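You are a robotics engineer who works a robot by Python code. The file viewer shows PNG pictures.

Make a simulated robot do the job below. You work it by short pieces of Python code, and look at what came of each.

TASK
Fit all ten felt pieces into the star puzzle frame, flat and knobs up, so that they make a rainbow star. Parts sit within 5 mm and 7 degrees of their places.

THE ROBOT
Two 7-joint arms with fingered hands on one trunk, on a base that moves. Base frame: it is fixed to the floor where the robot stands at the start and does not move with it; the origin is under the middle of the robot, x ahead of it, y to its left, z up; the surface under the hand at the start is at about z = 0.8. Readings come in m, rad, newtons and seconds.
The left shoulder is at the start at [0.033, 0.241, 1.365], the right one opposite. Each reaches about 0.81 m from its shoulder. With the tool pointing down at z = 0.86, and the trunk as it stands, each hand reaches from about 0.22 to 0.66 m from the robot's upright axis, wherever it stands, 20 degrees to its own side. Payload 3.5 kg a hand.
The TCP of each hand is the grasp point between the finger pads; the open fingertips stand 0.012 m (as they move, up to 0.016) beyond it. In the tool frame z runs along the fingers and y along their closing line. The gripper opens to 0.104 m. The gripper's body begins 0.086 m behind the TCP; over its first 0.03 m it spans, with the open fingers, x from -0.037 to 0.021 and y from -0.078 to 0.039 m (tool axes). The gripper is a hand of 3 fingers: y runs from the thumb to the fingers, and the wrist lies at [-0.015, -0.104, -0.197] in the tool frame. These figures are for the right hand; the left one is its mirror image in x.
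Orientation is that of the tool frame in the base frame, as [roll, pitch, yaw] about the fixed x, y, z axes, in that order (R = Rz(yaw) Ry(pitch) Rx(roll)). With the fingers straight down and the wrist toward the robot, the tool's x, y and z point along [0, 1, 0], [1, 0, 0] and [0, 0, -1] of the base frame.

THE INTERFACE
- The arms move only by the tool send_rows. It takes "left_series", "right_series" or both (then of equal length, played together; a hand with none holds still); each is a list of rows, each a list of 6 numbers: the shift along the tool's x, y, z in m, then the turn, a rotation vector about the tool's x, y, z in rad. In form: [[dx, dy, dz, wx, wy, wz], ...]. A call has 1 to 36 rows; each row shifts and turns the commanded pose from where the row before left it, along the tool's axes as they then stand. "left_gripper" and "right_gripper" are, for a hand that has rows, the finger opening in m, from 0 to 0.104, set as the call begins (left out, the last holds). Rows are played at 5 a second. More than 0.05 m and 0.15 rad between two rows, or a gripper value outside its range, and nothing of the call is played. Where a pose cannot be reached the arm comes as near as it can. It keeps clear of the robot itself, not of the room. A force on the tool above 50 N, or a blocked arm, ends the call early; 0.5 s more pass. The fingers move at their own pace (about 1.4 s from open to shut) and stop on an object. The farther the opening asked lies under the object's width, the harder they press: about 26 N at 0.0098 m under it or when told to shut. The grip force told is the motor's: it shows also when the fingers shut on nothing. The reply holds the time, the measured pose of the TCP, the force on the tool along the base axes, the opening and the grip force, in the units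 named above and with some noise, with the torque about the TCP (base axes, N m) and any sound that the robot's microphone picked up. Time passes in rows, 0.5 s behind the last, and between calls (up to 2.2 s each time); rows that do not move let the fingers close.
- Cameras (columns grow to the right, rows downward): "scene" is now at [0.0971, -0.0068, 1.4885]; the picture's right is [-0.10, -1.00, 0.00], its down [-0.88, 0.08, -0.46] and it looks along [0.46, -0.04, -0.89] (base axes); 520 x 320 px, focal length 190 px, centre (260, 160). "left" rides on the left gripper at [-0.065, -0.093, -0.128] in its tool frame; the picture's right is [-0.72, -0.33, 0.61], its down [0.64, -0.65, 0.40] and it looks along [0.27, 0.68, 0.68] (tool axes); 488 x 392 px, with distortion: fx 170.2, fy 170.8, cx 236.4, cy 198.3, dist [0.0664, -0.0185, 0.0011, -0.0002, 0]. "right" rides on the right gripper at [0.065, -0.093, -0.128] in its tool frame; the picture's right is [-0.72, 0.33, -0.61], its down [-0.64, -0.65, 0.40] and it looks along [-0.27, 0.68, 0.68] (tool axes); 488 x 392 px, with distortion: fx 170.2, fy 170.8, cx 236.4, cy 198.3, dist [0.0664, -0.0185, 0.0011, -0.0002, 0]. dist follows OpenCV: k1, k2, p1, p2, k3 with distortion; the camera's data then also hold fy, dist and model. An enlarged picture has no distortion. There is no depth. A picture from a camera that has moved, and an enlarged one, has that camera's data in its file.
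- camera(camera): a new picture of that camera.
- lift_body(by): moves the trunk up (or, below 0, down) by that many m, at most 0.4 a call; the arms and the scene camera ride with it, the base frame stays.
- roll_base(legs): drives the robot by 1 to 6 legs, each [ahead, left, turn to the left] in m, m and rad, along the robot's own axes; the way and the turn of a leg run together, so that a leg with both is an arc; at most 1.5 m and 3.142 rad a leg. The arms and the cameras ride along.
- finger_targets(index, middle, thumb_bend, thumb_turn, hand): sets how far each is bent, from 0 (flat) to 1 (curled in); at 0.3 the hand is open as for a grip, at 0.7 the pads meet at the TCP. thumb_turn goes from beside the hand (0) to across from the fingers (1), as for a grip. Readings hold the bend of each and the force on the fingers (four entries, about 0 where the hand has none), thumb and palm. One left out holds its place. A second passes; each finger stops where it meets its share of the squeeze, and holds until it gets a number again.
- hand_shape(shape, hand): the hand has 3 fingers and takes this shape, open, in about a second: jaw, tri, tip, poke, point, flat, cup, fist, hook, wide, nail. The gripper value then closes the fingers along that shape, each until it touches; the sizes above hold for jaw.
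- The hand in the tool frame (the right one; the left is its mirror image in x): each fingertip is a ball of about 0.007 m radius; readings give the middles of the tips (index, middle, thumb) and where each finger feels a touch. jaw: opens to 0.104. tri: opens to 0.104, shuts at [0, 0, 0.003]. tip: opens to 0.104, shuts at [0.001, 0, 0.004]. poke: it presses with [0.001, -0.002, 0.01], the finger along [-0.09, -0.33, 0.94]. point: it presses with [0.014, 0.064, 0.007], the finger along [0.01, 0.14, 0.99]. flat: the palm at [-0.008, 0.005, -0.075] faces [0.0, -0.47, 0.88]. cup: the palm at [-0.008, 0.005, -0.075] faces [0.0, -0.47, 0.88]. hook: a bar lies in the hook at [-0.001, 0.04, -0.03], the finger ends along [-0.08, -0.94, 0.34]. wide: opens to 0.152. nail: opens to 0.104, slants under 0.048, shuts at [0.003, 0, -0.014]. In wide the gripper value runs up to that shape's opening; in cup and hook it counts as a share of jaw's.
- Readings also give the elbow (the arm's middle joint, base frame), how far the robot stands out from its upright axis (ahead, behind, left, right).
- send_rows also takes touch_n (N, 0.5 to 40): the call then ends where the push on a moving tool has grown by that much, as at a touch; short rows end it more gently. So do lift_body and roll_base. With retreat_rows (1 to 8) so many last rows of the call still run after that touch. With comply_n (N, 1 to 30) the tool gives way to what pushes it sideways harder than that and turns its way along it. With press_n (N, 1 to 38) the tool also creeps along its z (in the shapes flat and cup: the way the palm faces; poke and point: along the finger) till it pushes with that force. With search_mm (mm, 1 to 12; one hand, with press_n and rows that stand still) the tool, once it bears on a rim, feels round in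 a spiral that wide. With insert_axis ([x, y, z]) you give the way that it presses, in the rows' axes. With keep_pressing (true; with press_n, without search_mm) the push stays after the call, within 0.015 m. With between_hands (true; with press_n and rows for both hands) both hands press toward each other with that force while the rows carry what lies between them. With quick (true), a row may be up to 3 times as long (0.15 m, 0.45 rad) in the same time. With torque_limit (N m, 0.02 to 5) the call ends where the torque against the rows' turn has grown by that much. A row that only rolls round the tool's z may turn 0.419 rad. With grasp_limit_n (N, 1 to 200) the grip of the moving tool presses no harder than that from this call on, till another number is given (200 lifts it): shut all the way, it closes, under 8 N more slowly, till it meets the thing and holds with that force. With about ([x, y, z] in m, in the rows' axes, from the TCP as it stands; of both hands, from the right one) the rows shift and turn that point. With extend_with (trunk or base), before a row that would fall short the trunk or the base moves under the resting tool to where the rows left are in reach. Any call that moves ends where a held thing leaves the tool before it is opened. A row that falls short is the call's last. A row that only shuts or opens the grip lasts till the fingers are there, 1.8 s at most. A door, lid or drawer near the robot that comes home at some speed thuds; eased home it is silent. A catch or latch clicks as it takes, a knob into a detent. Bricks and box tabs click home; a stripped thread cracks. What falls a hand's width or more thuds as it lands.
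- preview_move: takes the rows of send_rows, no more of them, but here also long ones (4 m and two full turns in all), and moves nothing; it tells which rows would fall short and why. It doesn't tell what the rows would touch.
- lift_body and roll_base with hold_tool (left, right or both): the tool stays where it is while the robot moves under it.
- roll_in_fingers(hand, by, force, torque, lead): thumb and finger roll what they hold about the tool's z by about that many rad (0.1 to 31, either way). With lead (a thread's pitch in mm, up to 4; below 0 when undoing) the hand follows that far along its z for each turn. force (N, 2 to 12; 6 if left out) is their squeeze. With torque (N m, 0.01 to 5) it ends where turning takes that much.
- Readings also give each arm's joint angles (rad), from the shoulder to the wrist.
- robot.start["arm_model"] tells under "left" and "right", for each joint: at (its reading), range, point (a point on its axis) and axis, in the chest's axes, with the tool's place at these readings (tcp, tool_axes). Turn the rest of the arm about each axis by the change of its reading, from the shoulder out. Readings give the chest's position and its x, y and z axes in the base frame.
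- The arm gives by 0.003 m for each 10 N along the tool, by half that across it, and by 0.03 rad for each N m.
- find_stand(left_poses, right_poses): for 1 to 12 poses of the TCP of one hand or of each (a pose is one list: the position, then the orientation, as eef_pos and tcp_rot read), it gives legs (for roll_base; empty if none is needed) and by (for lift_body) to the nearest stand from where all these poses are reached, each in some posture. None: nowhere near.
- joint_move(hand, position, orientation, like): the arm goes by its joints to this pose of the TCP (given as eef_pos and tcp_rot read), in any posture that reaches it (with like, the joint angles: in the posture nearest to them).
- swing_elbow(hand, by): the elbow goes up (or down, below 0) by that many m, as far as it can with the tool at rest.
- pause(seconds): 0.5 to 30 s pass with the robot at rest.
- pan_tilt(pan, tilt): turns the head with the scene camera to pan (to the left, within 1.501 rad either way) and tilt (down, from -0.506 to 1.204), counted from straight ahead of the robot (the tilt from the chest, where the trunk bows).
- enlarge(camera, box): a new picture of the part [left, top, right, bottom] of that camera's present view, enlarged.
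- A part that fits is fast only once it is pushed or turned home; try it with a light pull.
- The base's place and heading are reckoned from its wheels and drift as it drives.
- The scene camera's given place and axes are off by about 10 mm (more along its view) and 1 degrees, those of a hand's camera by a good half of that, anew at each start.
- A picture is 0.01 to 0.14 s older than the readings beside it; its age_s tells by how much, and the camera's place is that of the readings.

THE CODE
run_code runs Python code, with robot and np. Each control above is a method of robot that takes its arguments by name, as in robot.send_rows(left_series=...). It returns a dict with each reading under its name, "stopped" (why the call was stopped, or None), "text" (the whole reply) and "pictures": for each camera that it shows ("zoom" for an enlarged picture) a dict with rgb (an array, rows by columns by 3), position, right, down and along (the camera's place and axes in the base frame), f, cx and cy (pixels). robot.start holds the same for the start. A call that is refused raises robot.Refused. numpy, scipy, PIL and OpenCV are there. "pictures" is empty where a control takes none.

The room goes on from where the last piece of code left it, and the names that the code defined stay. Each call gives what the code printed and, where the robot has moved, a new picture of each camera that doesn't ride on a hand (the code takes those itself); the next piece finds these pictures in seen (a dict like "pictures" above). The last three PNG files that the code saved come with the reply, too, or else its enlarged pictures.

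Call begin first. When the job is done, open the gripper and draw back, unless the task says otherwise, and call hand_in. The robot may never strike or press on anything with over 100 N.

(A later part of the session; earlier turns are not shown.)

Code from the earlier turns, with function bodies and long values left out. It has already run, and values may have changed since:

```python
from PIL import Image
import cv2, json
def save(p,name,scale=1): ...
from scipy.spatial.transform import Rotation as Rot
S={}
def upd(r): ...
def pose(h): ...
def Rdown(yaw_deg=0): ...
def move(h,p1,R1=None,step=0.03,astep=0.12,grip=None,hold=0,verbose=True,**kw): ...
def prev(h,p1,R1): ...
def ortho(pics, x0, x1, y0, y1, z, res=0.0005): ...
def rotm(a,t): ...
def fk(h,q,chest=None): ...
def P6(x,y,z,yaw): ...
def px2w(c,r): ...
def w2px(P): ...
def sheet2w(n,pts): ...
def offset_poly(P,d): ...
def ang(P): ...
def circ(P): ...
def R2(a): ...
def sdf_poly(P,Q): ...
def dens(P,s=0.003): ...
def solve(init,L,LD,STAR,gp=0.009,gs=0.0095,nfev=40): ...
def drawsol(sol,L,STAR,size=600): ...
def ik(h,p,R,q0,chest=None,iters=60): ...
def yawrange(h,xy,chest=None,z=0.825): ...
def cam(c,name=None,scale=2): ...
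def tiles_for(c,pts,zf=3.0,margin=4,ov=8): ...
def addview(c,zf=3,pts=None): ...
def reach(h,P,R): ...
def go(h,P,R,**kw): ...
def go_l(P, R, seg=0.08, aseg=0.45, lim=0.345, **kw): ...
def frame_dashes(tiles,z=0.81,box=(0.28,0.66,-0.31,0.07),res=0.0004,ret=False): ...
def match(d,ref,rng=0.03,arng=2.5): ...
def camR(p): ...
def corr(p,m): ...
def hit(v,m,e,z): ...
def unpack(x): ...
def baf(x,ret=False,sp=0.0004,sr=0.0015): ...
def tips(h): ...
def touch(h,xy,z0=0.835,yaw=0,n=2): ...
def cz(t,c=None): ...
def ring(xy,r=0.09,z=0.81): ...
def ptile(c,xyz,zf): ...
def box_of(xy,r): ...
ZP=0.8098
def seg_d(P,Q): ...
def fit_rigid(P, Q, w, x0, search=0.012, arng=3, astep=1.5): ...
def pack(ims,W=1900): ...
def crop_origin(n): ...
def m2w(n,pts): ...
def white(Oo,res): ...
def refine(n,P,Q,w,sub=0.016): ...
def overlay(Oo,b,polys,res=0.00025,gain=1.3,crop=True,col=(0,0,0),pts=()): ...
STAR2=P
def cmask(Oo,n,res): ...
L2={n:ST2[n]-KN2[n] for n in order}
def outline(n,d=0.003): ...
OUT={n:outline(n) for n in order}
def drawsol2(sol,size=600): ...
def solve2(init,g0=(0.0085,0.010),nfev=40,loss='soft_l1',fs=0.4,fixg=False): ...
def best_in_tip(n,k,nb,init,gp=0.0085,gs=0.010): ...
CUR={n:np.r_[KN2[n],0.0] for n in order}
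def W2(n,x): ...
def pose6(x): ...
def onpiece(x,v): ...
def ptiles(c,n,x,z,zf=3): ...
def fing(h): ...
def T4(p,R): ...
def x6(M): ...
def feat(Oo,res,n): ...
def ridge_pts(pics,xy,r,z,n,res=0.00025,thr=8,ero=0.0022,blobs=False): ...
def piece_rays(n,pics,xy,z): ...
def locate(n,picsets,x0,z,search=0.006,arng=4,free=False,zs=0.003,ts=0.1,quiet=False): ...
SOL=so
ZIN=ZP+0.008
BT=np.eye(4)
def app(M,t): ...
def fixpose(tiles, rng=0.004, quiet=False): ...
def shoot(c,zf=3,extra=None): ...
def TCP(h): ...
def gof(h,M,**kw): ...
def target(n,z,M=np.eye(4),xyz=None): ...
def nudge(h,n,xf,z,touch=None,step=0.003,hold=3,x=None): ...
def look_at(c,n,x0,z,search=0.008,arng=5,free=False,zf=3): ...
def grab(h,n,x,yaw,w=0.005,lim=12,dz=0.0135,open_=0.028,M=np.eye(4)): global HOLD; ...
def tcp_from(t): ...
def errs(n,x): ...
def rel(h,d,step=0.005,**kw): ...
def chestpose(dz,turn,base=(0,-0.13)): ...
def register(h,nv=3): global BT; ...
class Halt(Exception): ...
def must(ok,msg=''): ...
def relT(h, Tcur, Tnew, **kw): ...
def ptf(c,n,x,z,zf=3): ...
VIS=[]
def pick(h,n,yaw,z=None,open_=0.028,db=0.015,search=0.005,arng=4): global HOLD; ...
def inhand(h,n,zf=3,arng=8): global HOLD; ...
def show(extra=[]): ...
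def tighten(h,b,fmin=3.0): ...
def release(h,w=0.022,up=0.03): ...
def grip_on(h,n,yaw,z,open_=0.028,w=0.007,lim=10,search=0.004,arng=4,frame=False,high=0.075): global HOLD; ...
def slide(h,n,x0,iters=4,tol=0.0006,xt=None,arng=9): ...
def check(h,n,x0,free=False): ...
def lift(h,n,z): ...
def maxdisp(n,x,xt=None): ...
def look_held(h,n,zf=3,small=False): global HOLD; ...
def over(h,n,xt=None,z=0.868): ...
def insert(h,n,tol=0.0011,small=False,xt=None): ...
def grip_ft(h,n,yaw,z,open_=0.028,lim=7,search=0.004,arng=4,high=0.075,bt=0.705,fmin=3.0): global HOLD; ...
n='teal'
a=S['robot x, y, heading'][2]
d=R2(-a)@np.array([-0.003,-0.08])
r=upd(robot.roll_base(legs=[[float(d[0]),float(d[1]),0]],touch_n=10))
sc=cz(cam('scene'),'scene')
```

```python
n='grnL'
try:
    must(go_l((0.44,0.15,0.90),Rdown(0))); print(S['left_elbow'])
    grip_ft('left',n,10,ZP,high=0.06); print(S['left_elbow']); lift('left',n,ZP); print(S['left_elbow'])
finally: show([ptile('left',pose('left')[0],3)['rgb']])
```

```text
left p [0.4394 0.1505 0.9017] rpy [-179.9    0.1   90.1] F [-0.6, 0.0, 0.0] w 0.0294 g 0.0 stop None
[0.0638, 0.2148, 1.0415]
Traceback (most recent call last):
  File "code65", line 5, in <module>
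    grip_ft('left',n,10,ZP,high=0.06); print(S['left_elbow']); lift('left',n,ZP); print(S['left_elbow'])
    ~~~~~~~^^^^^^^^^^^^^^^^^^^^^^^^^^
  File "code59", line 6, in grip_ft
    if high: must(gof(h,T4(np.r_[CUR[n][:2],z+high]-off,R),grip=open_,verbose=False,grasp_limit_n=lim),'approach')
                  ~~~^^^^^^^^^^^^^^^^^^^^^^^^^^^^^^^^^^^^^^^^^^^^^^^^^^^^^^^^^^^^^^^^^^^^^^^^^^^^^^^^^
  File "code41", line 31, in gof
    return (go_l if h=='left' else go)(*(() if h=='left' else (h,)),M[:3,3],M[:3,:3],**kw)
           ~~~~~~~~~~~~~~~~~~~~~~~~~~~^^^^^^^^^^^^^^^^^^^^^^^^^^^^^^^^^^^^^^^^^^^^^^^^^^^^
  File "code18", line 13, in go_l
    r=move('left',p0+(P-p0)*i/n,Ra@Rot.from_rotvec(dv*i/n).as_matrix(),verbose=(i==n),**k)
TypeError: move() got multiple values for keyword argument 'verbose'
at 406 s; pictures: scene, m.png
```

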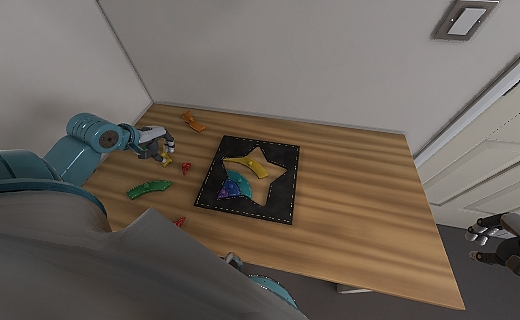

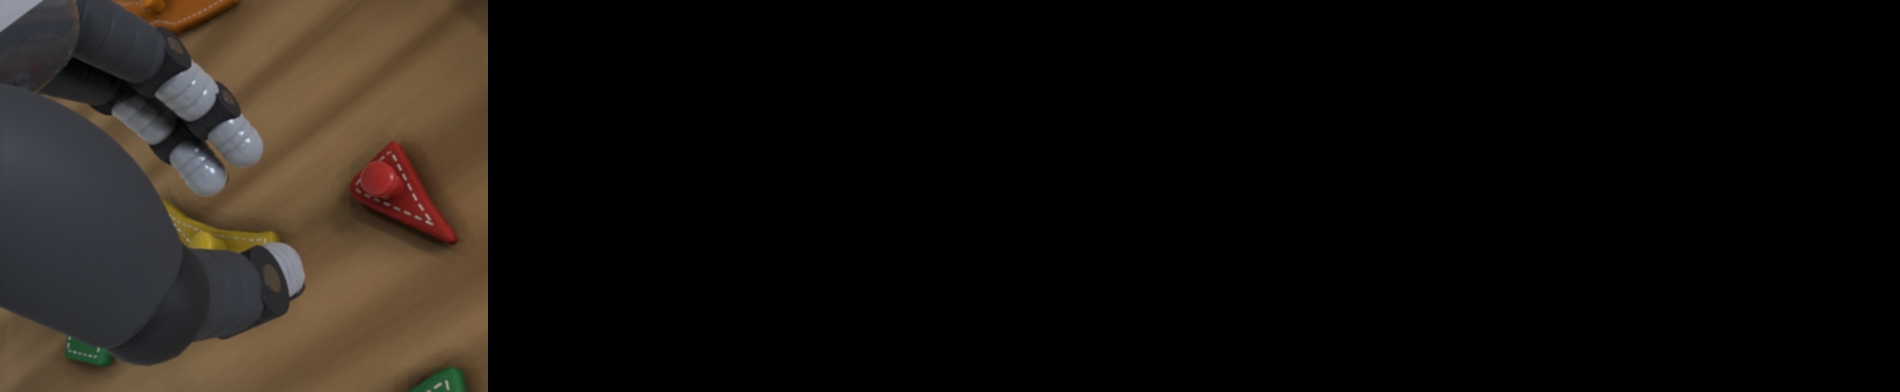

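```python
def go_l(P,R,seg=0.10,aseg=0.5,lim=0.345,verbose=True,**kw):
    t=prev('left',P,R)
    if not t.startswith('every row'):
        print('NOT reached:',np.round(P,3),t.split('\n')[0]); return False
    p0,Ra=pose('left'); P=np.array(P,float); dv=Rot.from_matrix(Ra.T@R).as_rotvec()
    n=int(max(1,np.ceil(np.linalg.norm(P-p0)/seg),np.ceil(np.linalg.norm(dv)/aseg)))
    for i in range(1,n+1):
        k=dict(kw)
        if i<n: k['hold']=0
        r=move('left',p0+(P-p0)*i/n,Ra@Rot.from_rotvec(dv*i/n).as_matrix(),verbose=(i==n and verbose),**k)
        if r['stopped']: print('stopped',r['stopped']); return False
        if S['left_elbow'][1]>lim: print('elbow out',S['left_elbow']); return False
    return True
TR1=ptf('left','red1',CUR['red1'],ZP,4); x,vis=locate('red1',[TR1],CUR['red1'],ZP); VIS.extend(vis)
try:
    grip_ft('left',n,10,ZP,high=0.06); print(S['left_elbow']); lift('left',n,ZP); print(S['left_elbow'])
finally: show([ptile('left',pose('left')[0],3)['rgb']])
```

```text
red1 xy 0.4594 0.1292 yaw 0.37 z 0.8098 tilt -0.0 0.0 | sc 0.69 dashes [15]/15 rms 0.13 sd [0.06 0.06 0.28 0.01 0.   0.  ]
grnL xy 0.3553 0.2112 yaw 0.09 z 0.8098 tilt -0.0 -0.0 | sc 0.65 dashes [45]/58 rms 0.25 sd [0.05 0.05 0.06 0.01 0.   0.  ]
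left p [0.3554 0.2098 0.8244] rpy [179.9  -0.1  99.6] F [0.7, -0.2, -0.1] w 0.0294 g 0.1 stop None
grnL xy 0.3556 0.2110 yaw 0.19 z 0.8098 tilt 0.0 0.0 | sc 0.53 dashes [31]/58 rms 0.25 sd [0.08 0.06 0.1  0.01 0.   0.  ]
  knob in tool [ 1.6  0.5 13.8]
  tips [[-0.0056, 0.0089, 0.0037], [0.011, 0.0122, 0.0038], [-0.001, -0.0108, 0.0024]] ff [0.9, 1.1, 0.2, 0.0, 1.4, 0.0] w 0.0112 g 3.1 F [-0.3, -0.3, -0.2]
  targets [0.693 0.705 0.705] [0.69, 0.67, 0.69, 1.0]
  tips [[-0.0045, 0.0083, 0.0044], [0.0114, 0.0099, 0.0045], [-0.0001, -0.012, 0.0036]] ff [1.6, 2.6, 0.0, 0.1, 2.2, 0.0] w 0.0058 g 3.4 F [0.3, -0.3, 1.8]
  targets [0.703 0.711 0.715] [0.69, 0.66, 0.7, 1.0]
  tips [[-0.0074, 0.0072, 0.0051], [0.0107, 0.0112, 0.0048], [0.0013, -0.0103, 0.0033]] ff [2.1, 4.9, 0.1, 0.1, 6.9, 0.0] w 0.0042 g 6.8 F [-0.1, -0.5, 2.3]
[-0.026, 0.1637, 1.0439]
left p [0.3554 0.2109 0.8587] rpy [179.9  -0.1  99.6] F [-0.4, 0.5, -0.5] w 0.0041 g 6.6 stop None
  tips [[-0.0074, 0.0072, 0.0051], [0.0107, 0.0112, 0.0048], [0.0013, -0.0103, 0.0033]] ff [1.8, 4.7, 0.0, 0.0, 6.2, 0.0] w 0.0041 g 6.6 F [-0.4, 0.5, -0.5]
grnL xy 0.3563 0.2127 yaw 1.08 z 0.8427 tilt -1.4 1.7 | sc 0.46 dashes [42]/58 rms 0.12 sd [0.08 0.07 0.1  0.12 0.15 0.19]
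  hold [ 3.2  1.7 16.3] yaw -8.75 tilt -1.1 2.0 [1.8, 4.7, 0.0, 0.0, 6.2, 0.0]
[-0.0269, 0.1767, 1.0567]
at 420 s; pictures: scene, m.png
```

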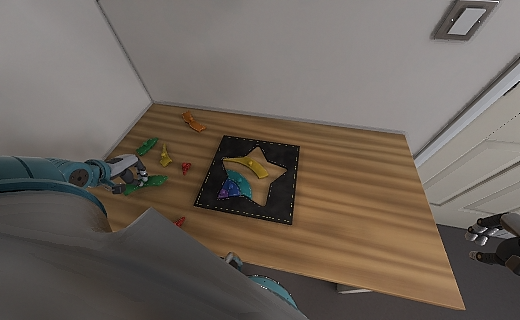

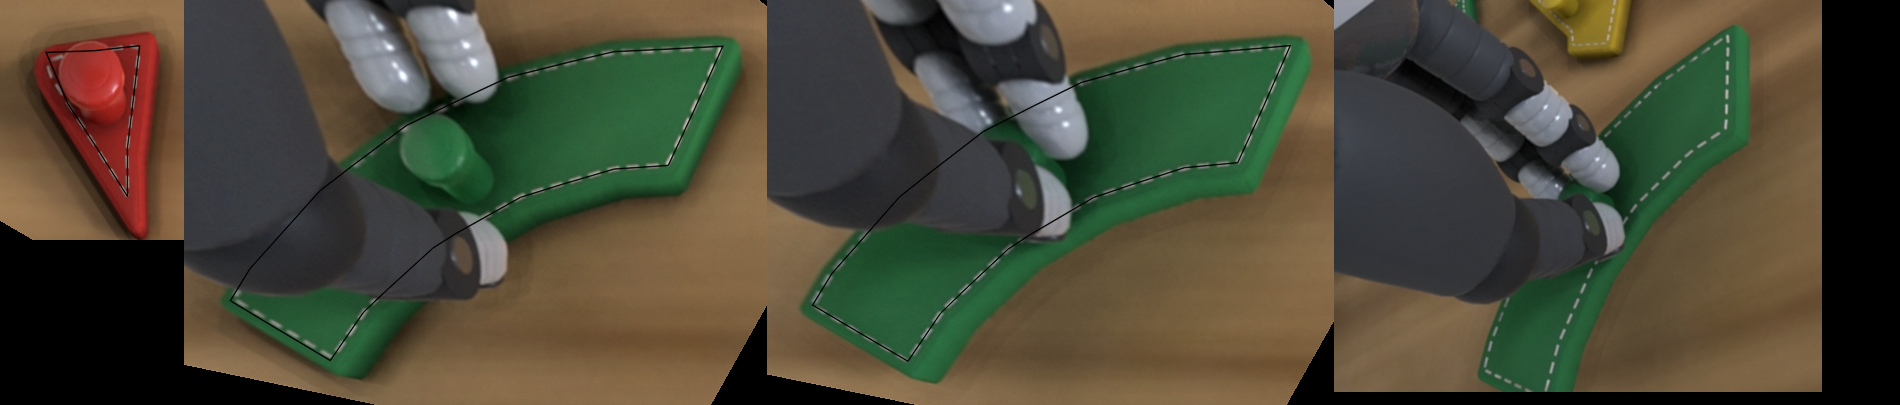

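```python
upd(robot.pan_tilt(pan=0.55,tilt=1.0))
def cross(h,n,xf,t,M):
    E_=dens(OUT[n],0.008)@R2(xf[2]).T+xf[:2]; E_=np.c_[E_,np.full(len(E_),xf[3])]
    ts=shoot('scene',6,E_); Ms=fixpose(ts); ts=[app(Ms,a) for a in ts]; th=[app(M,a) for a in t]
    x1,v1=locate(n,[ts],xf,xf[3],free=True,search=0.003,arng=2); print('   scene',errs(n,x1))
    x2,v2=locate(n,[th,ts],xf,xf[3],free=True,search=0.002,arng=2); print('   both',errs(n,x2)); VIS.extend(v2); return x2,th,ts
try:
    rel('left',[0.01,0,0.02],step=0.01,verbose=False)
    must(gof('left',target(n,0.872,xyz=np.r_[0.44,0.08,np.radians(-35)]),step=0.025,astep=0.1))
    over('left',n,z=0.872); xf,M,vis,t=look_held('left',n); x2,th,ts=cross('left',n,xf,t,M)
    for m in ['yelL','teal','blue']:
        x,vis=locate(m,[th],CUR[m],ZIN,free=True,search=0.002,arng=2); print(errs(m,x))
finally: show([cam('left')['rgb']])
```

```text
left p [0.4363 0.0773 0.8884] rpy [178.1  -1.1  63.4] F [0.6, 0.2, -0.1] w 0.0041 g 6.7 stop None
left p [ 0.4265 -0.1374  0.8868] rpy [178.3  -1.1  11.4] F [0.1, 0.2, -0.4] w 0.004 g 6.5 stop None
grnL xy 0.4299 -0.1408 yaw -87.38 z 0.8710 tilt 0.5 0.3 | sc 0.54 dashes [36]/58 rms 0.12 sd [0.09 0.09 0.11 0.14 0.24 0.18]
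  hold [ 3.2  1.8 16.3] yaw -8.94 tilt -1.1 2.2 [2.0, 4.8, 0.1, 0.0, 6.1, 0.0]
  grnL dx 0.7 dy 0.4 dyaw -0.28 maxdisp 1.0 | z 0.8391 tilt -0.2 0.1 | hold [ 3.2  1.9 16.3] [1.9, 4.8, 0.0, 0.0, 6.1, 0.0]
  frame fix n 225/363 rms 0.10 shift [0.6 0.5] rot(mrad) [ 0.5 -0.1 -0.4]
grnL xy 0.4303 -0.1393 yaw -87.69 z 0.8406 tilt -0.2 0.0 | sc 0.37 dashes [27]/58 rms 0.13 sd [0.87 0.24 0.14 1.5  0.48 0.42]
   scene dx -0.0 dy -0.2 dyaw -0.41 maxdisp 0.7
grnL xy 0.4312 -0.1389 yaw -87.40 z 0.8388 tilt -0.1 -0.1 | sc 0.57 dashes [39, 27]/58 rms 0.16 sd [0.05 0.04 0.06 0.08 0.19 0.13]
   both dx 0.9 dy 0.2 dyaw -0.13 maxdisp 1.0
yelL xy 0.5069 -0.1077 yaw 14.09 z 0.8175 tilt -0.1 -0.0 | sc 0.34 dashes [32]/71 rms 0.11 sd [0.34 0.07 0.22 0.32 0.21 0.2 ]
dx -0.4 dy -0.2 dyaw -0.39 maxdisp 0.8
teal xy 0.4313 -0.0878 yaw 106.16 z 0.8170 tilt 0.1 0.2 | sc 0.75 dashes [56]/59 rms 0.15 sd [0.08 0.05 0.1  0.15 0.2  0.21]
dx -0.2 dy 0.2 dyaw 0.22 maxdisp 0.5
blue xy 0.4048 -0.0664 yaw -25.72 z 0.8177 tilt -0.3 0.3 | sc 0.80 dashes [32]/32 rms 0.10 sd [0.14 0.04 0.14 0.36 0.47 0.46]
dx -0.4 dy 0.8 dyaw -0.05 maxdisp 0.9
at 430 s; pictures: scene, m.png
```

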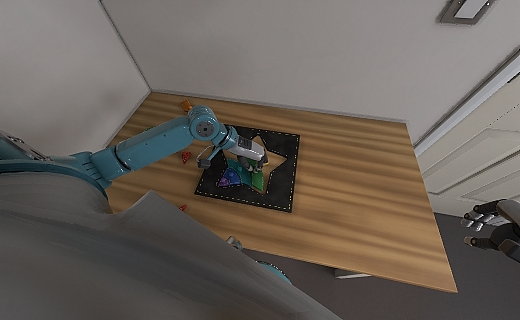

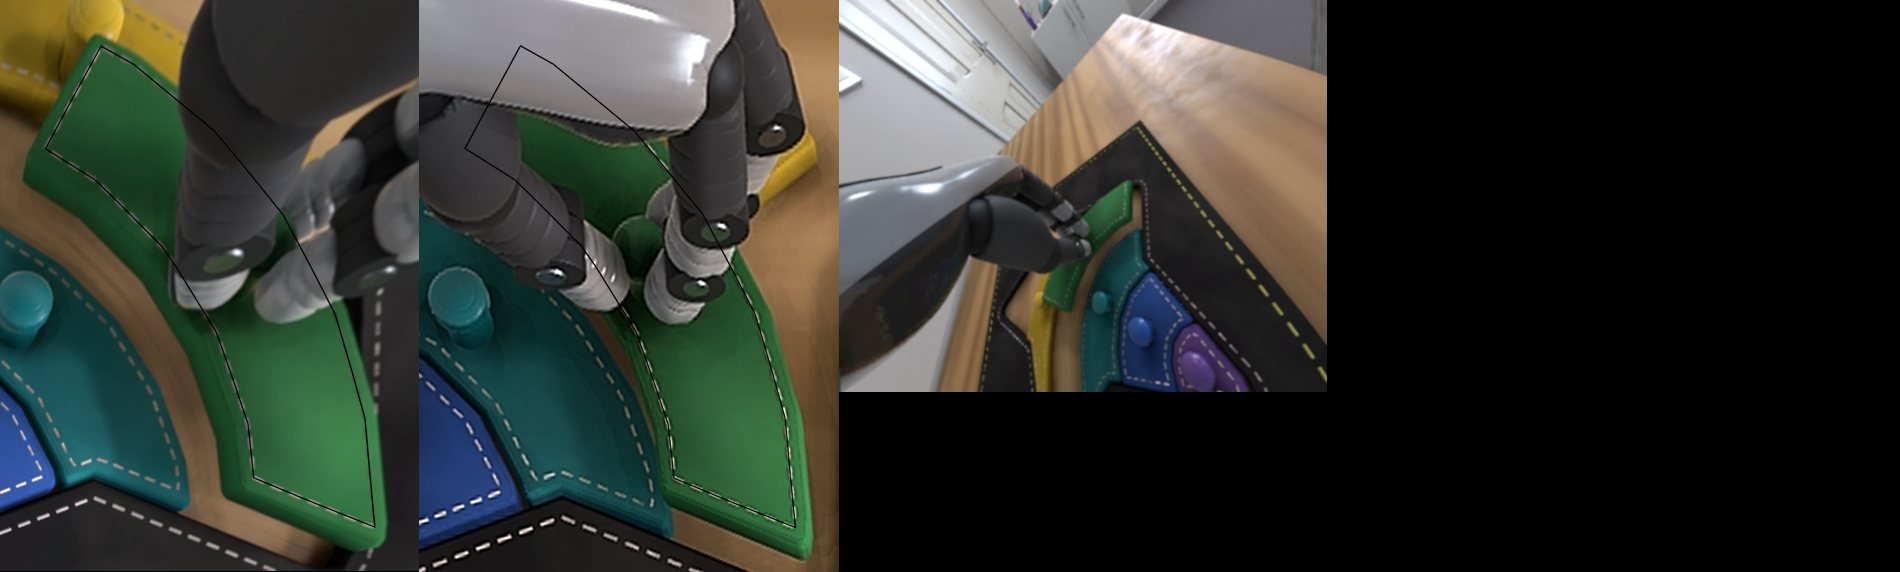

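```python
try:
    xf=insert('left',n)
    release('left',w=0.021,up=0.045); check('left',n,xf)
finally: show([cam('left')['rgb']])
```

```text
grnL dx 0.7 dy 0.4 dyaw -0.30 maxdisp 1.0 | z 0.8391 tilt -0.2 0.1 | hold [ 3.2  1.9 16.3] [1.9, 4.8, 0.0, 0.0, 6.1, 0.0]
left p [ 0.4257 -0.1372  0.8483] rpy [177.7  -1.   12.1] F [0.5, -0.1, 0.4] w 0.004 g 6.6 stop None
  grnL dx 0.2 dy 0.0 dyaw 0.16 maxdisp 0.4 | z 0.8322 tilt -0.1 0.2 | hold [ 3.2  1.8 16.3] [2.0, 4.8, 0.0, 0.1, 5.9, 0.0]
left p [ 0.4257 -0.1362  0.8397] rpy [177.7  -1.   12.1] F [0.0, 0.0, 0.0] w 0.004 g 6.1 stop None
  grnL dx -0.1 dy -0.0 dyaw 0.17 maxdisp 0.3 | z 0.8239 tilt -0.1 0.2 | hold [ 3.2  1.9 16.3] [2.0, 4.8, 0.0, 0.1, 6.1, 0.1]
left p [ 0.4257 -0.1368  0.8347] rpy [177.8  -1.5  11.5] F [0.3, -1.0, -0.3] w 0.004 g 6.2 stop None
  grnL dx -0.5 dy -0.0 dyaw -0.28 maxdisp 0.8 | z 0.8188 tilt -0.1 -0.4 | hold [ 3.3  1.9 16.4] [1.9, 4.8, 0.0, 0.0, 5.9, 0.1]
left p [ 0.4265 -0.1358  0.8336] rpy [178.2  -1.1  11.5] F [-0.4, 0.2, 1.1] w 0.004 g 6.6 stop None
  grnL dx 0.5 dy 0.3 dyaw -0.17 maxdisp 0.7 | z 0.8174 tilt 0.1 0.0 | hold [ 3.3  2.  16.3] [2.1, 4.7, 0.0, 0.0, 6.2, 0.0]
  tips [[-0.008, 0.0177, 0.0046], [0.0114, 0.0175, 0.0044], [-0.0002, -0.019, 0.003]] ff [0.0, 0.1, 0.0, 0.0, 0.0, 0.0] w 0.0204 g 0.0 F [-0.6, 0.1, 0.1]
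left p [ 0.4257 -0.1372  0.8775] rpy [178.2  -1.1  11.8] F [-0.4, 0.6, -0.5] w 0.0204 g 0.0 stop None
  frame fix n 145/220 rms 0.10 shift [0.9 1. ] rot(mrad) [-0.3 -0.3  1.4]
grnL xy 0.4309 -0.1384 yaw -87.36 z 0.8178 tilt -0.0 0.0 | sc 0.72 dashes [52]/58 rms 0.15 sd [0.03 0.03 0.04 0.01 0.   0.  ]
RESULT grnL dx 0.6 dy 0.7 dyaw -0.09 maxdisp 0.9
at 441 s; pictures: scene, m.png
```

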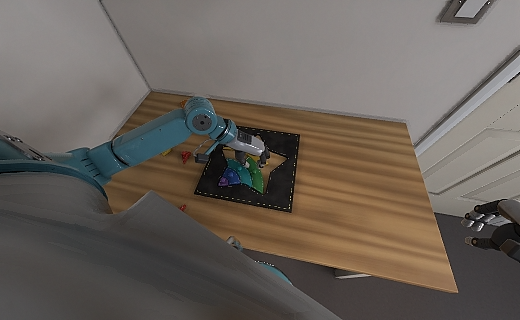

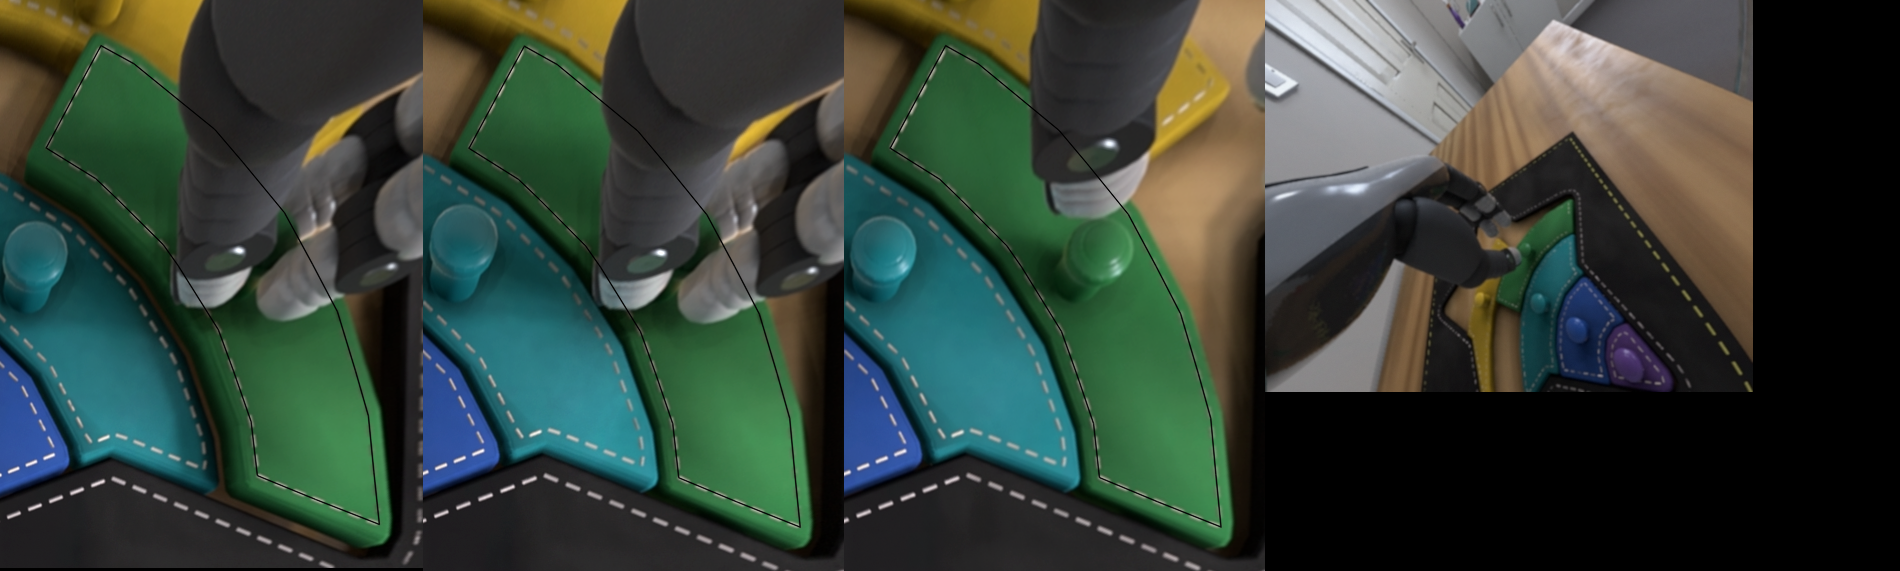

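```python
def setdown(h,n,xt,small=False):
    must(gof(h,target(n,ZP+0.05,xyz=xt),step=0.025,astep=0.1),'carry')
    must(gof(h,target(n,ZP+0.016,xyz=xt),step=0.008,hold=2,touch_n=3,verbose=False),'lower')
    x,vis=inhand(h,n)
    r=nudge(h,n,x,ZP-0.0008,touch=2.5,step=0.002,x=xt,hold=1)
    release(h,w=0.026,up=0.04)
    t=ptf(h,n,xt,ZP); x,vis=locate(n,[t],np.array(xt),ZP,search=0.006,arng=15 if small else 6); CUR[n]=x[:3]; VIS.extend(vis); return x
n='grnS'
try:
    rel('left',[0,0,0.03],step=0.02,verbose=False)
    must(go_l((0.47,0.12,0.90),Rdown(-10))); must(go_l((0.50,0.26,0.89),Rdown(10))); print(S['left_elbow'])
    grip_ft('left',n,10,ZP,high=0.06); print(S['left_elbow'],S['left_joint angles']); lift('left',n,ZP)
    rel('left',[0,-0.01,0.025],step=0.01,verbose=False)
    setdown('left',n,np.r_[0.36,0.21,np.radians(40)]); print(S['left_elbow'])
finally: show([cam('left')['rgb']])
```

```text
left p [0.47   0.1214 0.9034] rpy [180.    0.1  80. ] F [-0.1, -0.2, 0.6] w 0.0204 g 0.0 stop None
left p [0.4991 0.259  0.8878] rpy [-179.6    0.2  100.2] F [0.0, 0.5, 0.0] w 0.0204 g 0.0 stop None
[0.1172, 0.238, 1.0573]
grnS xy 0.5245 0.3204 yaw 0.31 z 0.8098 tilt 0.0 0.0 | sc 0.63 dashes [33]/39 rms 0.23 sd [0.06 0.04 0.08 0.01 0.   0.  ]
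left p [0.525  0.3195 0.8229] rpy [-179.9   -0.2   99.8] F [0.5, 0.1, 0.2] w 0.0271 g 0.1 stop None
grnS xy 0.5253 0.3203 yaw 0.22 z 0.8098 tilt 0.0 0.0 | sc 0.47 dashes [23]/39 rms 0.21 sd [0.07 0.05 0.1  0.01 0.   0.  ]
  knob in tool [ 0.9  1.  12.9]
  tips [[-0.0059, 0.0123, 0.0039], [0.0111, 0.0121, 0.0037], [0.0002, -0.0125, 0.0036]] ff [0.1, 0.0, 0.0, 0.0, 0.1, 0.0] w 0.01 g 0.1 F [-0.3, 0.0, -0.6]
  targets [0.693 0.705 0.705] [0.67, 0.67, 0.7, 1.0]
  tips [[-0.0058, 0.0094, 0.0049], [0.0106, 0.0101, 0.0054], [-0.0005, -0.011, 0.0039]] ff [2.9, 4.5, 0.0, 0.1, 5.7, 0.0] w 0.006 g 6.6 F [0.2, 0.3, 1.7]
[0.1564, 0.2332, 1.0538] [-0.339, 0.801, 0.651, 1.396, 0.922, -0.869, -0.063]
left p [0.525  0.3189 0.8576] rpy [-179.9   -0.1   99.8] F [-0.1, 0.1, -0.7] w 0.0061 g 6.3 stop None
  tips [[-0.0058, 0.0094, 0.0049], [0.0106, 0.0101, 0.0054], [-0.0005, -0.011, 0.0039]] ff [2.8, 4.2, 0.0, 0.0, 5.7, 0.0] w 0.0061 g 6.3 F [-0.1, 0.1, -0.7]
grnS xy 0.5243 0.3213 yaw 1.05 z 0.8431 tilt -0.0 1.5 | sc 0.53 dashes [30]/39 rms 0.08 sd [0.12 0.14 0.15 0.22 0.27 0.23]
  hold [ 2.2  0.6 14.9] yaw -8.72 tilt 0.1 1.4 [2.8, 4.2, 0.0, 0.0, 5.7, 0.0]
left p [0.3622 0.2107 0.8752] rpy [178.8   0.1 138.6] F [-1.1, -0.9, -0.8] w 0.006 g 6.4 stop None
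grnS xy 0.3610 0.2089 yaw 41.50 z 0.8244 tilt -0.7 0.2 | sc 0.59 dashes [30]/39 rms 0.08 sd [0.04 0.18 0.15 0.23 0.3  0.2 ]
  hold [ 2.1  0.5 15. ] yaw -7.11 tilt -0.2 1.8 [2.7, 4.2, 0.0, 0.0, 5.6, 0.0]
left p [0.3612 0.2085 0.8245] rpy [177.8  -0.5 137.1] F [0.7, 0.2, -1.0] w 0.0061 g 6.1 stop None
  tips [[-0.0061, 0.0203, 0.0037], [0.0111, 0.0211, 0.004], [-0.0005, -0.0212, 0.0029]] ff [0.0, 0.0, 0.0, 0.0, 0.0, 0.0] w 0.0266 g 0.2 F [-1.1, -0.2, 0.3]
left p [0.3618 0.2096 0.8652] rpy [177.8  -0.5 137.1] F [-0.5, 0.1, 0.1] w 0.0266 g 0.0 stop None
grnS xy 0.3577 0.2099 yaw 40.91 z 0.8098 tilt -0.0 0.0 | sc 0.74 dashes [35]/39 rms 0.12 sd [0.04 0.04 0.07 0.01 0.   0.  ]
[0.0004, 0.1484, 1.017]
at 472 s; pictures: scene, m.png
```

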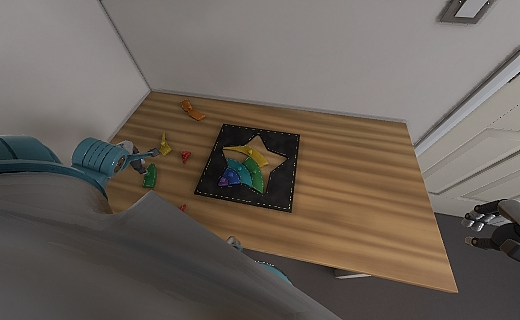

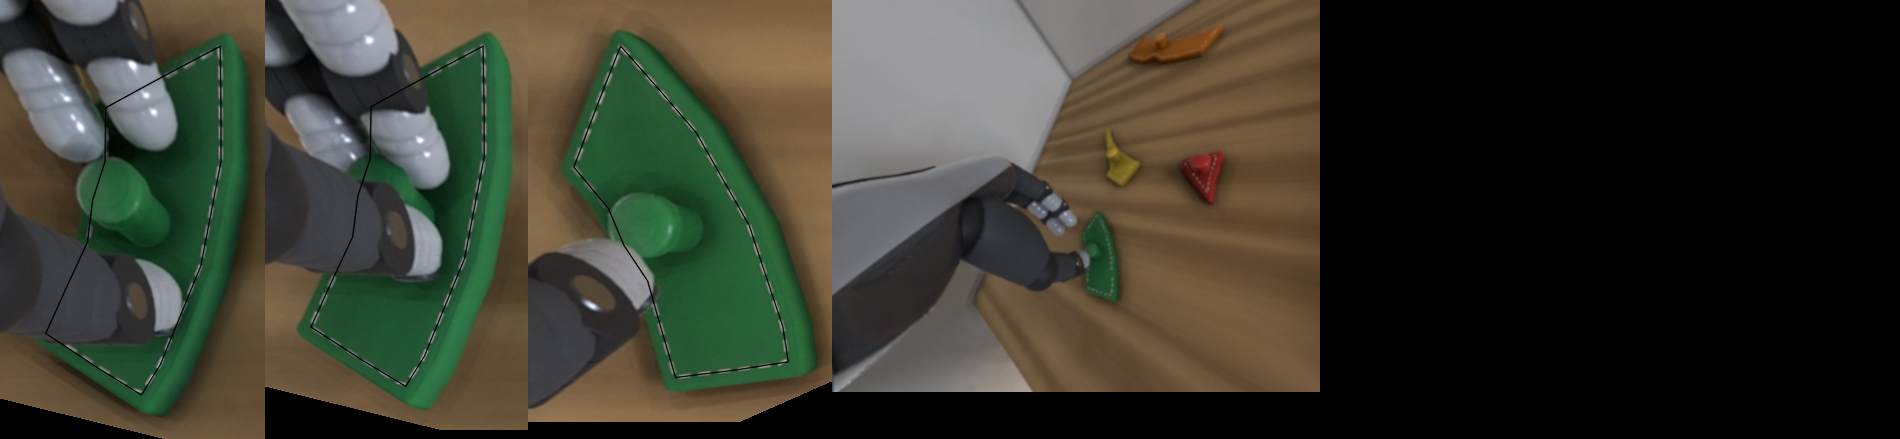

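```python
try:
    grip_ft('left',n,-50,ZP,high=0.06); print(S['left_elbow']); lift('left',n,ZP)
    rel('left',[0.0,-0.005,0.025],step=0.01,verbose=False)
    over('left',n,z=0.872); xf=insert('left',n)
    release('left',w=0.021,up=0.045); check('left',n,xf)
finally: show([cam('left')['rgb']])
```

```text
grnS xy 0.3560 0.2112 yaw 41.02 z 0.8098 tilt -0.0 0.0 | sc 0.57 dashes [28]/39 rms 0.15 sd [0.05 0.05 0.1  0.01 0.   0.  ]
left p [0.3555 0.2116 0.8215] rpy [180.    0.6  40.2] F [0.1, 0.6, 0.0] w 0.0267 g 0.1 stop None
grnS xy 0.3575 0.2112 yaw 41.10 z 0.8098 tilt 0.0 0.0 | sc 0.45 dashes [22]/39 rms 0.14 sd [0.06 0.06 0.13 0.01 0.   0.  ]
  knob in tool [ 2.1  0.8 13.2]
  tips [[-0.0055, 0.0104, 0.0043], [0.0112, 0.0119, 0.0039], [0.0001, -0.0113, 0.0025]] ff [0.6, 0.9, 0.0, 0.1, 1.3, 0.0] w 0.0093 g 2.9 F [-0.7, -1.0, 0.8]
  targets [0.693 0.705 0.705] [0.69, 0.67, 0.69, 1.0]
  tips [[-0.0072, 0.009, 0.0039], [0.0113, 0.0108, 0.0055], [0.0015, -0.0112, 0.003]] ff [1.1, 3.2, 0.0, 0.1, 3.6, 0.0] w 0.0063 g 4.3 F [0.5, 0.5, 1.1]
[0.0342, 0.235, 1.0745]
left p [0.356  0.2116 0.857 ] rpy [-179.9    0.6   40.2] F [-0.3, -0.1, -0.7] w 0.0055 g 6.0 stop None
  tips [[-0.0061, 0.0076, 0.0041], [0.0117, 0.0106, 0.0055], [0.0019, -0.0105, 0.0043]] ff [2.1, 3.8, 0.0, 0.0, 5.0, 0.0] w 0.0055 g 6.0 F [-0.3, -0.1, -0.7]
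grnS xy 0.3581 0.2124 yaw 35.65 z 0.8426 tilt 0.6 5.8 | sc 0.31 dashes [16]/39 rms 0.14 sd [0.46 0.26 0.29 0.7  0.6  0.53]
  hold [ 2.7  0.3 13.8] yaw 85.36 tilt -3.6 4.1 [2.1, 3.8, 0.0, 0.0, 5.0, 0.0]
left p [ 0.4895 -0.0573  0.8846] rpy [175.8  -3.7 100.2] F [-0.4, 1.0, -0.2] w 0.0054 g 5.4 stop None
grnS xy 0.4893 -0.0537 yaw 95.31 z 0.8709 tilt -0.2 1.0 | sc 0.35 dashes [17]/39 rms 0.11 sd [0.38 0.3  0.3  0.5  0.51 0.47]
  hold [ 2.8  0.  14. ] yaw 85.11 tilt -3.7 5.2 [2.3, 3.9, 0.1, 0.0, 4.6, 0.1]
  grnS dx -0.1 dy 0.7 dyaw -0.30 maxdisp 0.9 | z 0.8391 tilt -0.2 0.1 | hold [ 2.8 -0.  13.9] [2.2, 3.9, 0.0, 0.0, 4.7, 0.1]
left p [ 0.4919 -0.0575  0.8449] rpy [174.8  -3.7 100.7] F [-0.4, -0.1, 0.3] w 0.0054 g 5.4 stop None
  grnS dx 0.1 dy -0.2 dyaw 0.21 maxdisp 0.4 | z 0.8321 tilt -0.2 0.1 | hold [ 2.7 -0.1 13.8] [2.3, 3.9, 0.1, 0.0, 4.7, 0.1]
left p [ 0.4908 -0.0581  0.8386] rpy [174.5  -4.  100.7] F [0.2, 0.2, 0.2] w 0.0054 g 5.2 stop stopped in row 6 (left hand): the force on the tool changed by as much as was asked; the commanded pose now lies on the row's line, as far along as the tool got
  grnS dx 0.4 dy 0.1 dyaw -0.99 maxdisp 1.3 | z 0.8259 tilt 0.8 -2.5 | hold [ 2.9  0.2 13.8] [2.3, 3.8, 0.0, 0.0, 4.8, 0.0]
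Traceback (most recent call last):
  File "code70", line 5, in <module>
    over('left',n,z=0.872); xf=insert('left',n)
                               ~~~~~~^^^^^^^^^^
  File "code58", line 25, in insert
    must(not r['stopped'] and np.hypot(*xf[4:])<0.045 and xf[3]<0.8252,'caught on the way in')
    ~~~~^^^^^^^^^^^^^^^^^^^^^^^^^^^^^^^^^^^^^^^^^^^^^^^^^^^^^^^^^^^^^^^^^^^^^^^^^^^^^^^^^^^^^^
  File "code53", line 4, in must
    if not ok: raise Halt(msg)
               ^^^^^^^^^^^^^^^
Halt: caught on the way in
at 498 s; pictures: scene, m.png
```

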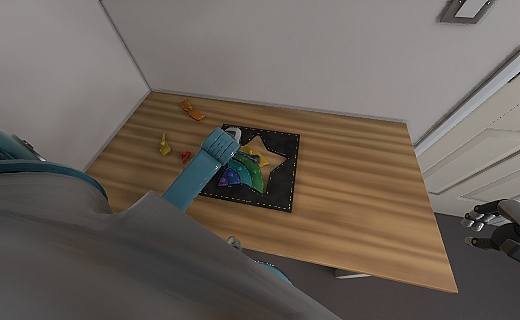

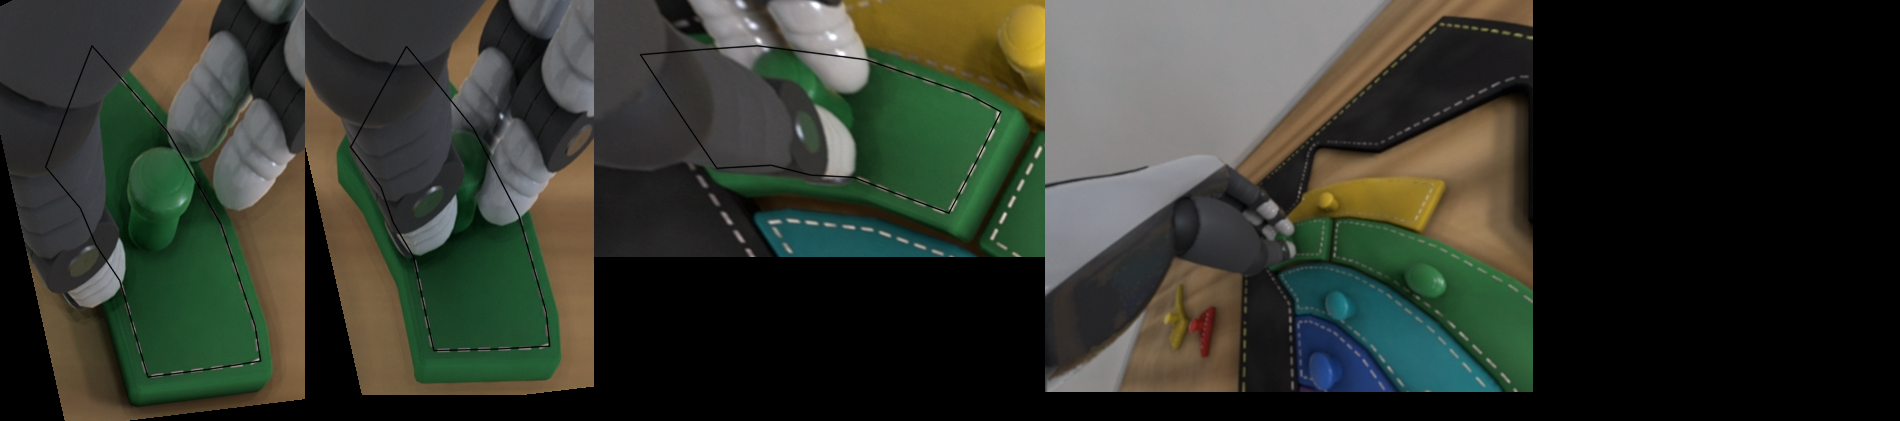

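```python
rel('left',[0,0,0.006],step=0.002,hold=2)
xf,M,vis,t=look_held('left',n); th=[app(M,a) for a in t]
for m in ['yelL','teal','grnL']:
    x,vis=locate(m,[th],CUR[m],ZIN-0.0003,search=0.002,arng=2); print(errs(m,x)); CUR[m]=x[:3]
def clear(n,x,others):
    Q=dens(L2[n],0.002)@R2(x[2]).T+x[:2]; out={}
    for m in others:
        d=sdf_poly(W2(m,CUR[m]),Q); out[m]=(round(d.min()*1000-6,1),Q[d.argmin()].round(3).tolist())
    d=-sdf_poly(STAR2,Q); out['frame']=(round(d.min()*1000-8,1),Q[d.argmin()].round(3).tolist()); return out
print(clear(n,xf,['yelL','teal','grnL']))
ts=ptile('scene',(0.49,-0.03,0.82),6)
show([cv2.resize(ts['rgb'],None,fx=2,fy=2),cv2.resize(ptile('left',(0.49,-0.04,0.82),3)['rgb'],None,fx=1.7,fy=1.7)])
```

```text
left p [ 0.4904 -0.0578  0.8444] rpy [174.5  -4.  100.7] F [0.4, 0.1, -0.6] w 0.0054 g 5.2 stop None
  grnS dx 0.4 dy 0.1 dyaw -1.29 maxdisp 1.5 | z 0.8316 tilt -0.2 -1.9 | hold [ 2.8  0.2 14. ] [2.4, 3.7, 0.0, 0.1, 4.7, 0.0]
yelL xy 0.5077 -0.1081 yaw 14.30 z 0.8175 tilt -0.0 0.0 | sc 0.48 dashes [48]/71 rms 0.13 sd [0.04 0.03 0.05 0.01 0.   0.  ]
dx 0.4 dy -0.6 dyaw -0.18 maxdisp 0.9
teal xy 0.4313 -0.0881 yaw 106.19 z 0.8175 tilt -0.0 0.0 | sc 0.75 dashes [54]/59 rms 0.19 sd [0.04 0.03 0.05 0.01 0.   0.  ]
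dx -0.3 dy -0.1 dyaw 0.24 maxdisp 0.5
grnL xy 0.4312 -0.1388 yaw -87.32 z 0.8175 tilt -0.0 0.0 | sc 0.59 dashes [41]/58 rms 0.15 sd [0.04 0.04 0.06 0.01 0.   0.  ]
dx 0.9 dy 0.3 dyaw -0.04 maxdisp 0.9
{'yelL': (np.float64(1.9), [0.506, -0.01]), 'teal': (np.float64(2.6), [0.468, -0.084]), 'grnL': (np.float64(2.0), [0.481, -0.092]), 'frame': (np.float64(2.9), [0.479, -0.027])}
at 499 s; pictures: scene, m.png
```

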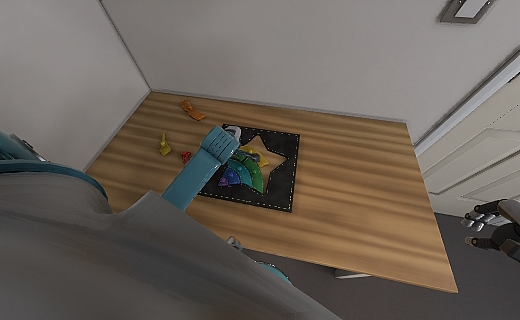

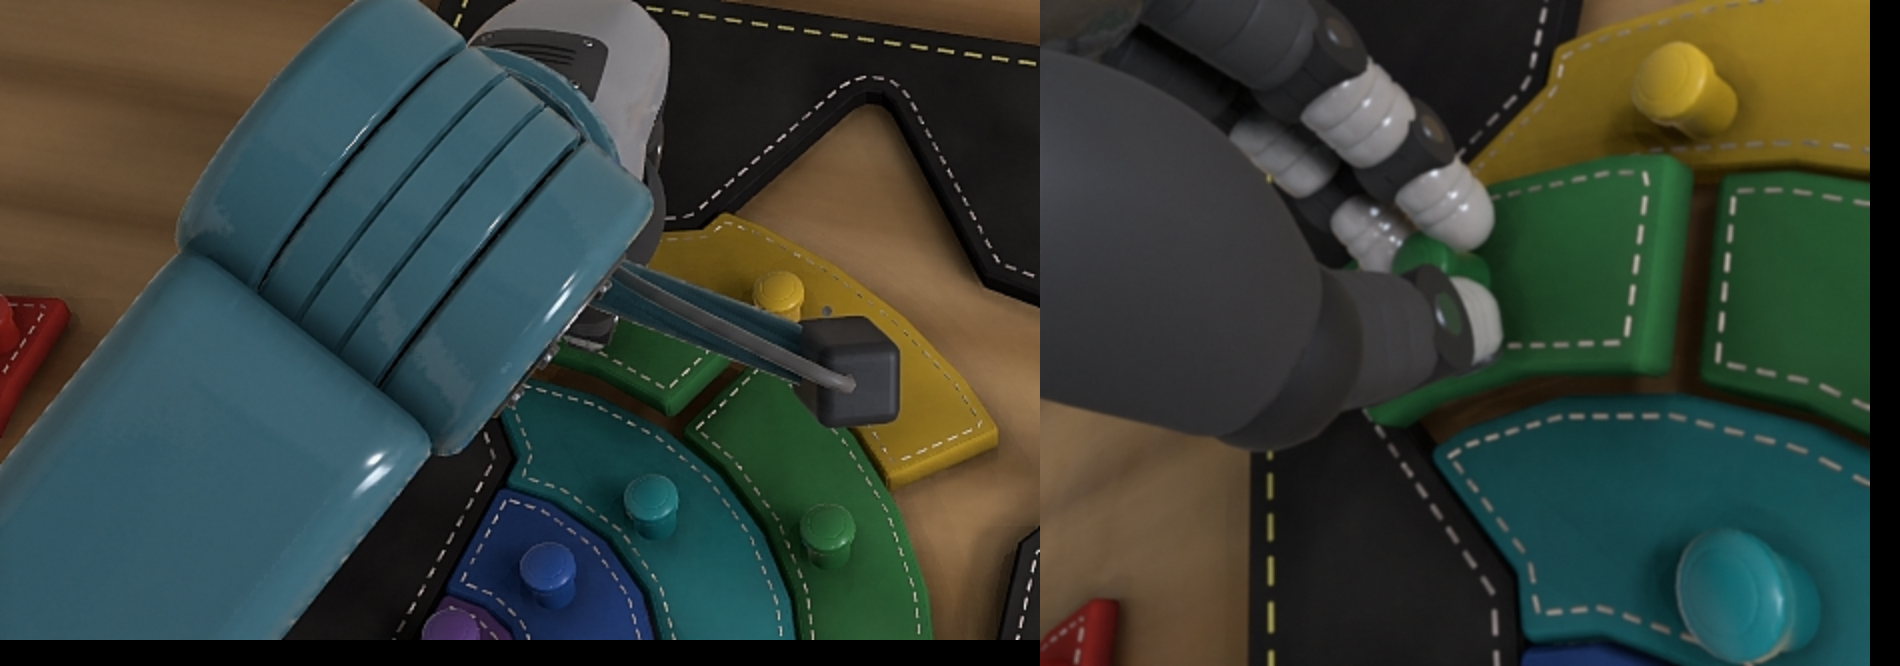

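```python
o=th[0]['position']; print(o)
b=(o[0]-0.01,o[0]+0.08,o[1]-0.02,o[1]+0.07)
full,tt=tiles_for('left',np.array([[x,y,0.81] for x in np.linspace(b[0],b[1],5) for y in np.linspace(b[2],b[3],5)]),6)
tt=[app(M@BT,cz(a)) for a in tt]; print(len(tt),tt[0]['position'])
Oo=ortho(tt,*b,ZIN-0.0003,0.0001)
im=overlay((255*(Oo/255.)**0.6).astype(np.uint8),b,[W2('teal',CUR['teal']),W2('grnL',CUR['grnL']),offset_poly(W2('teal',CUR['teal']),0.003),offset_poly(W2('grnL',CUR['grnL']),0.003)],0.0001,1,False,(255,0,0),pts=[o[:2]])
Image.fromarray(np.hstack([im,(255*(Oo/255.)**0.6).astype(np.uint8)])).save('m.png')
```

```text
[ 0.4101 -0.149   0.9539]
12 [ 0.4101 -0.149   0.9539]
at 499 s; pictures: m.png
```

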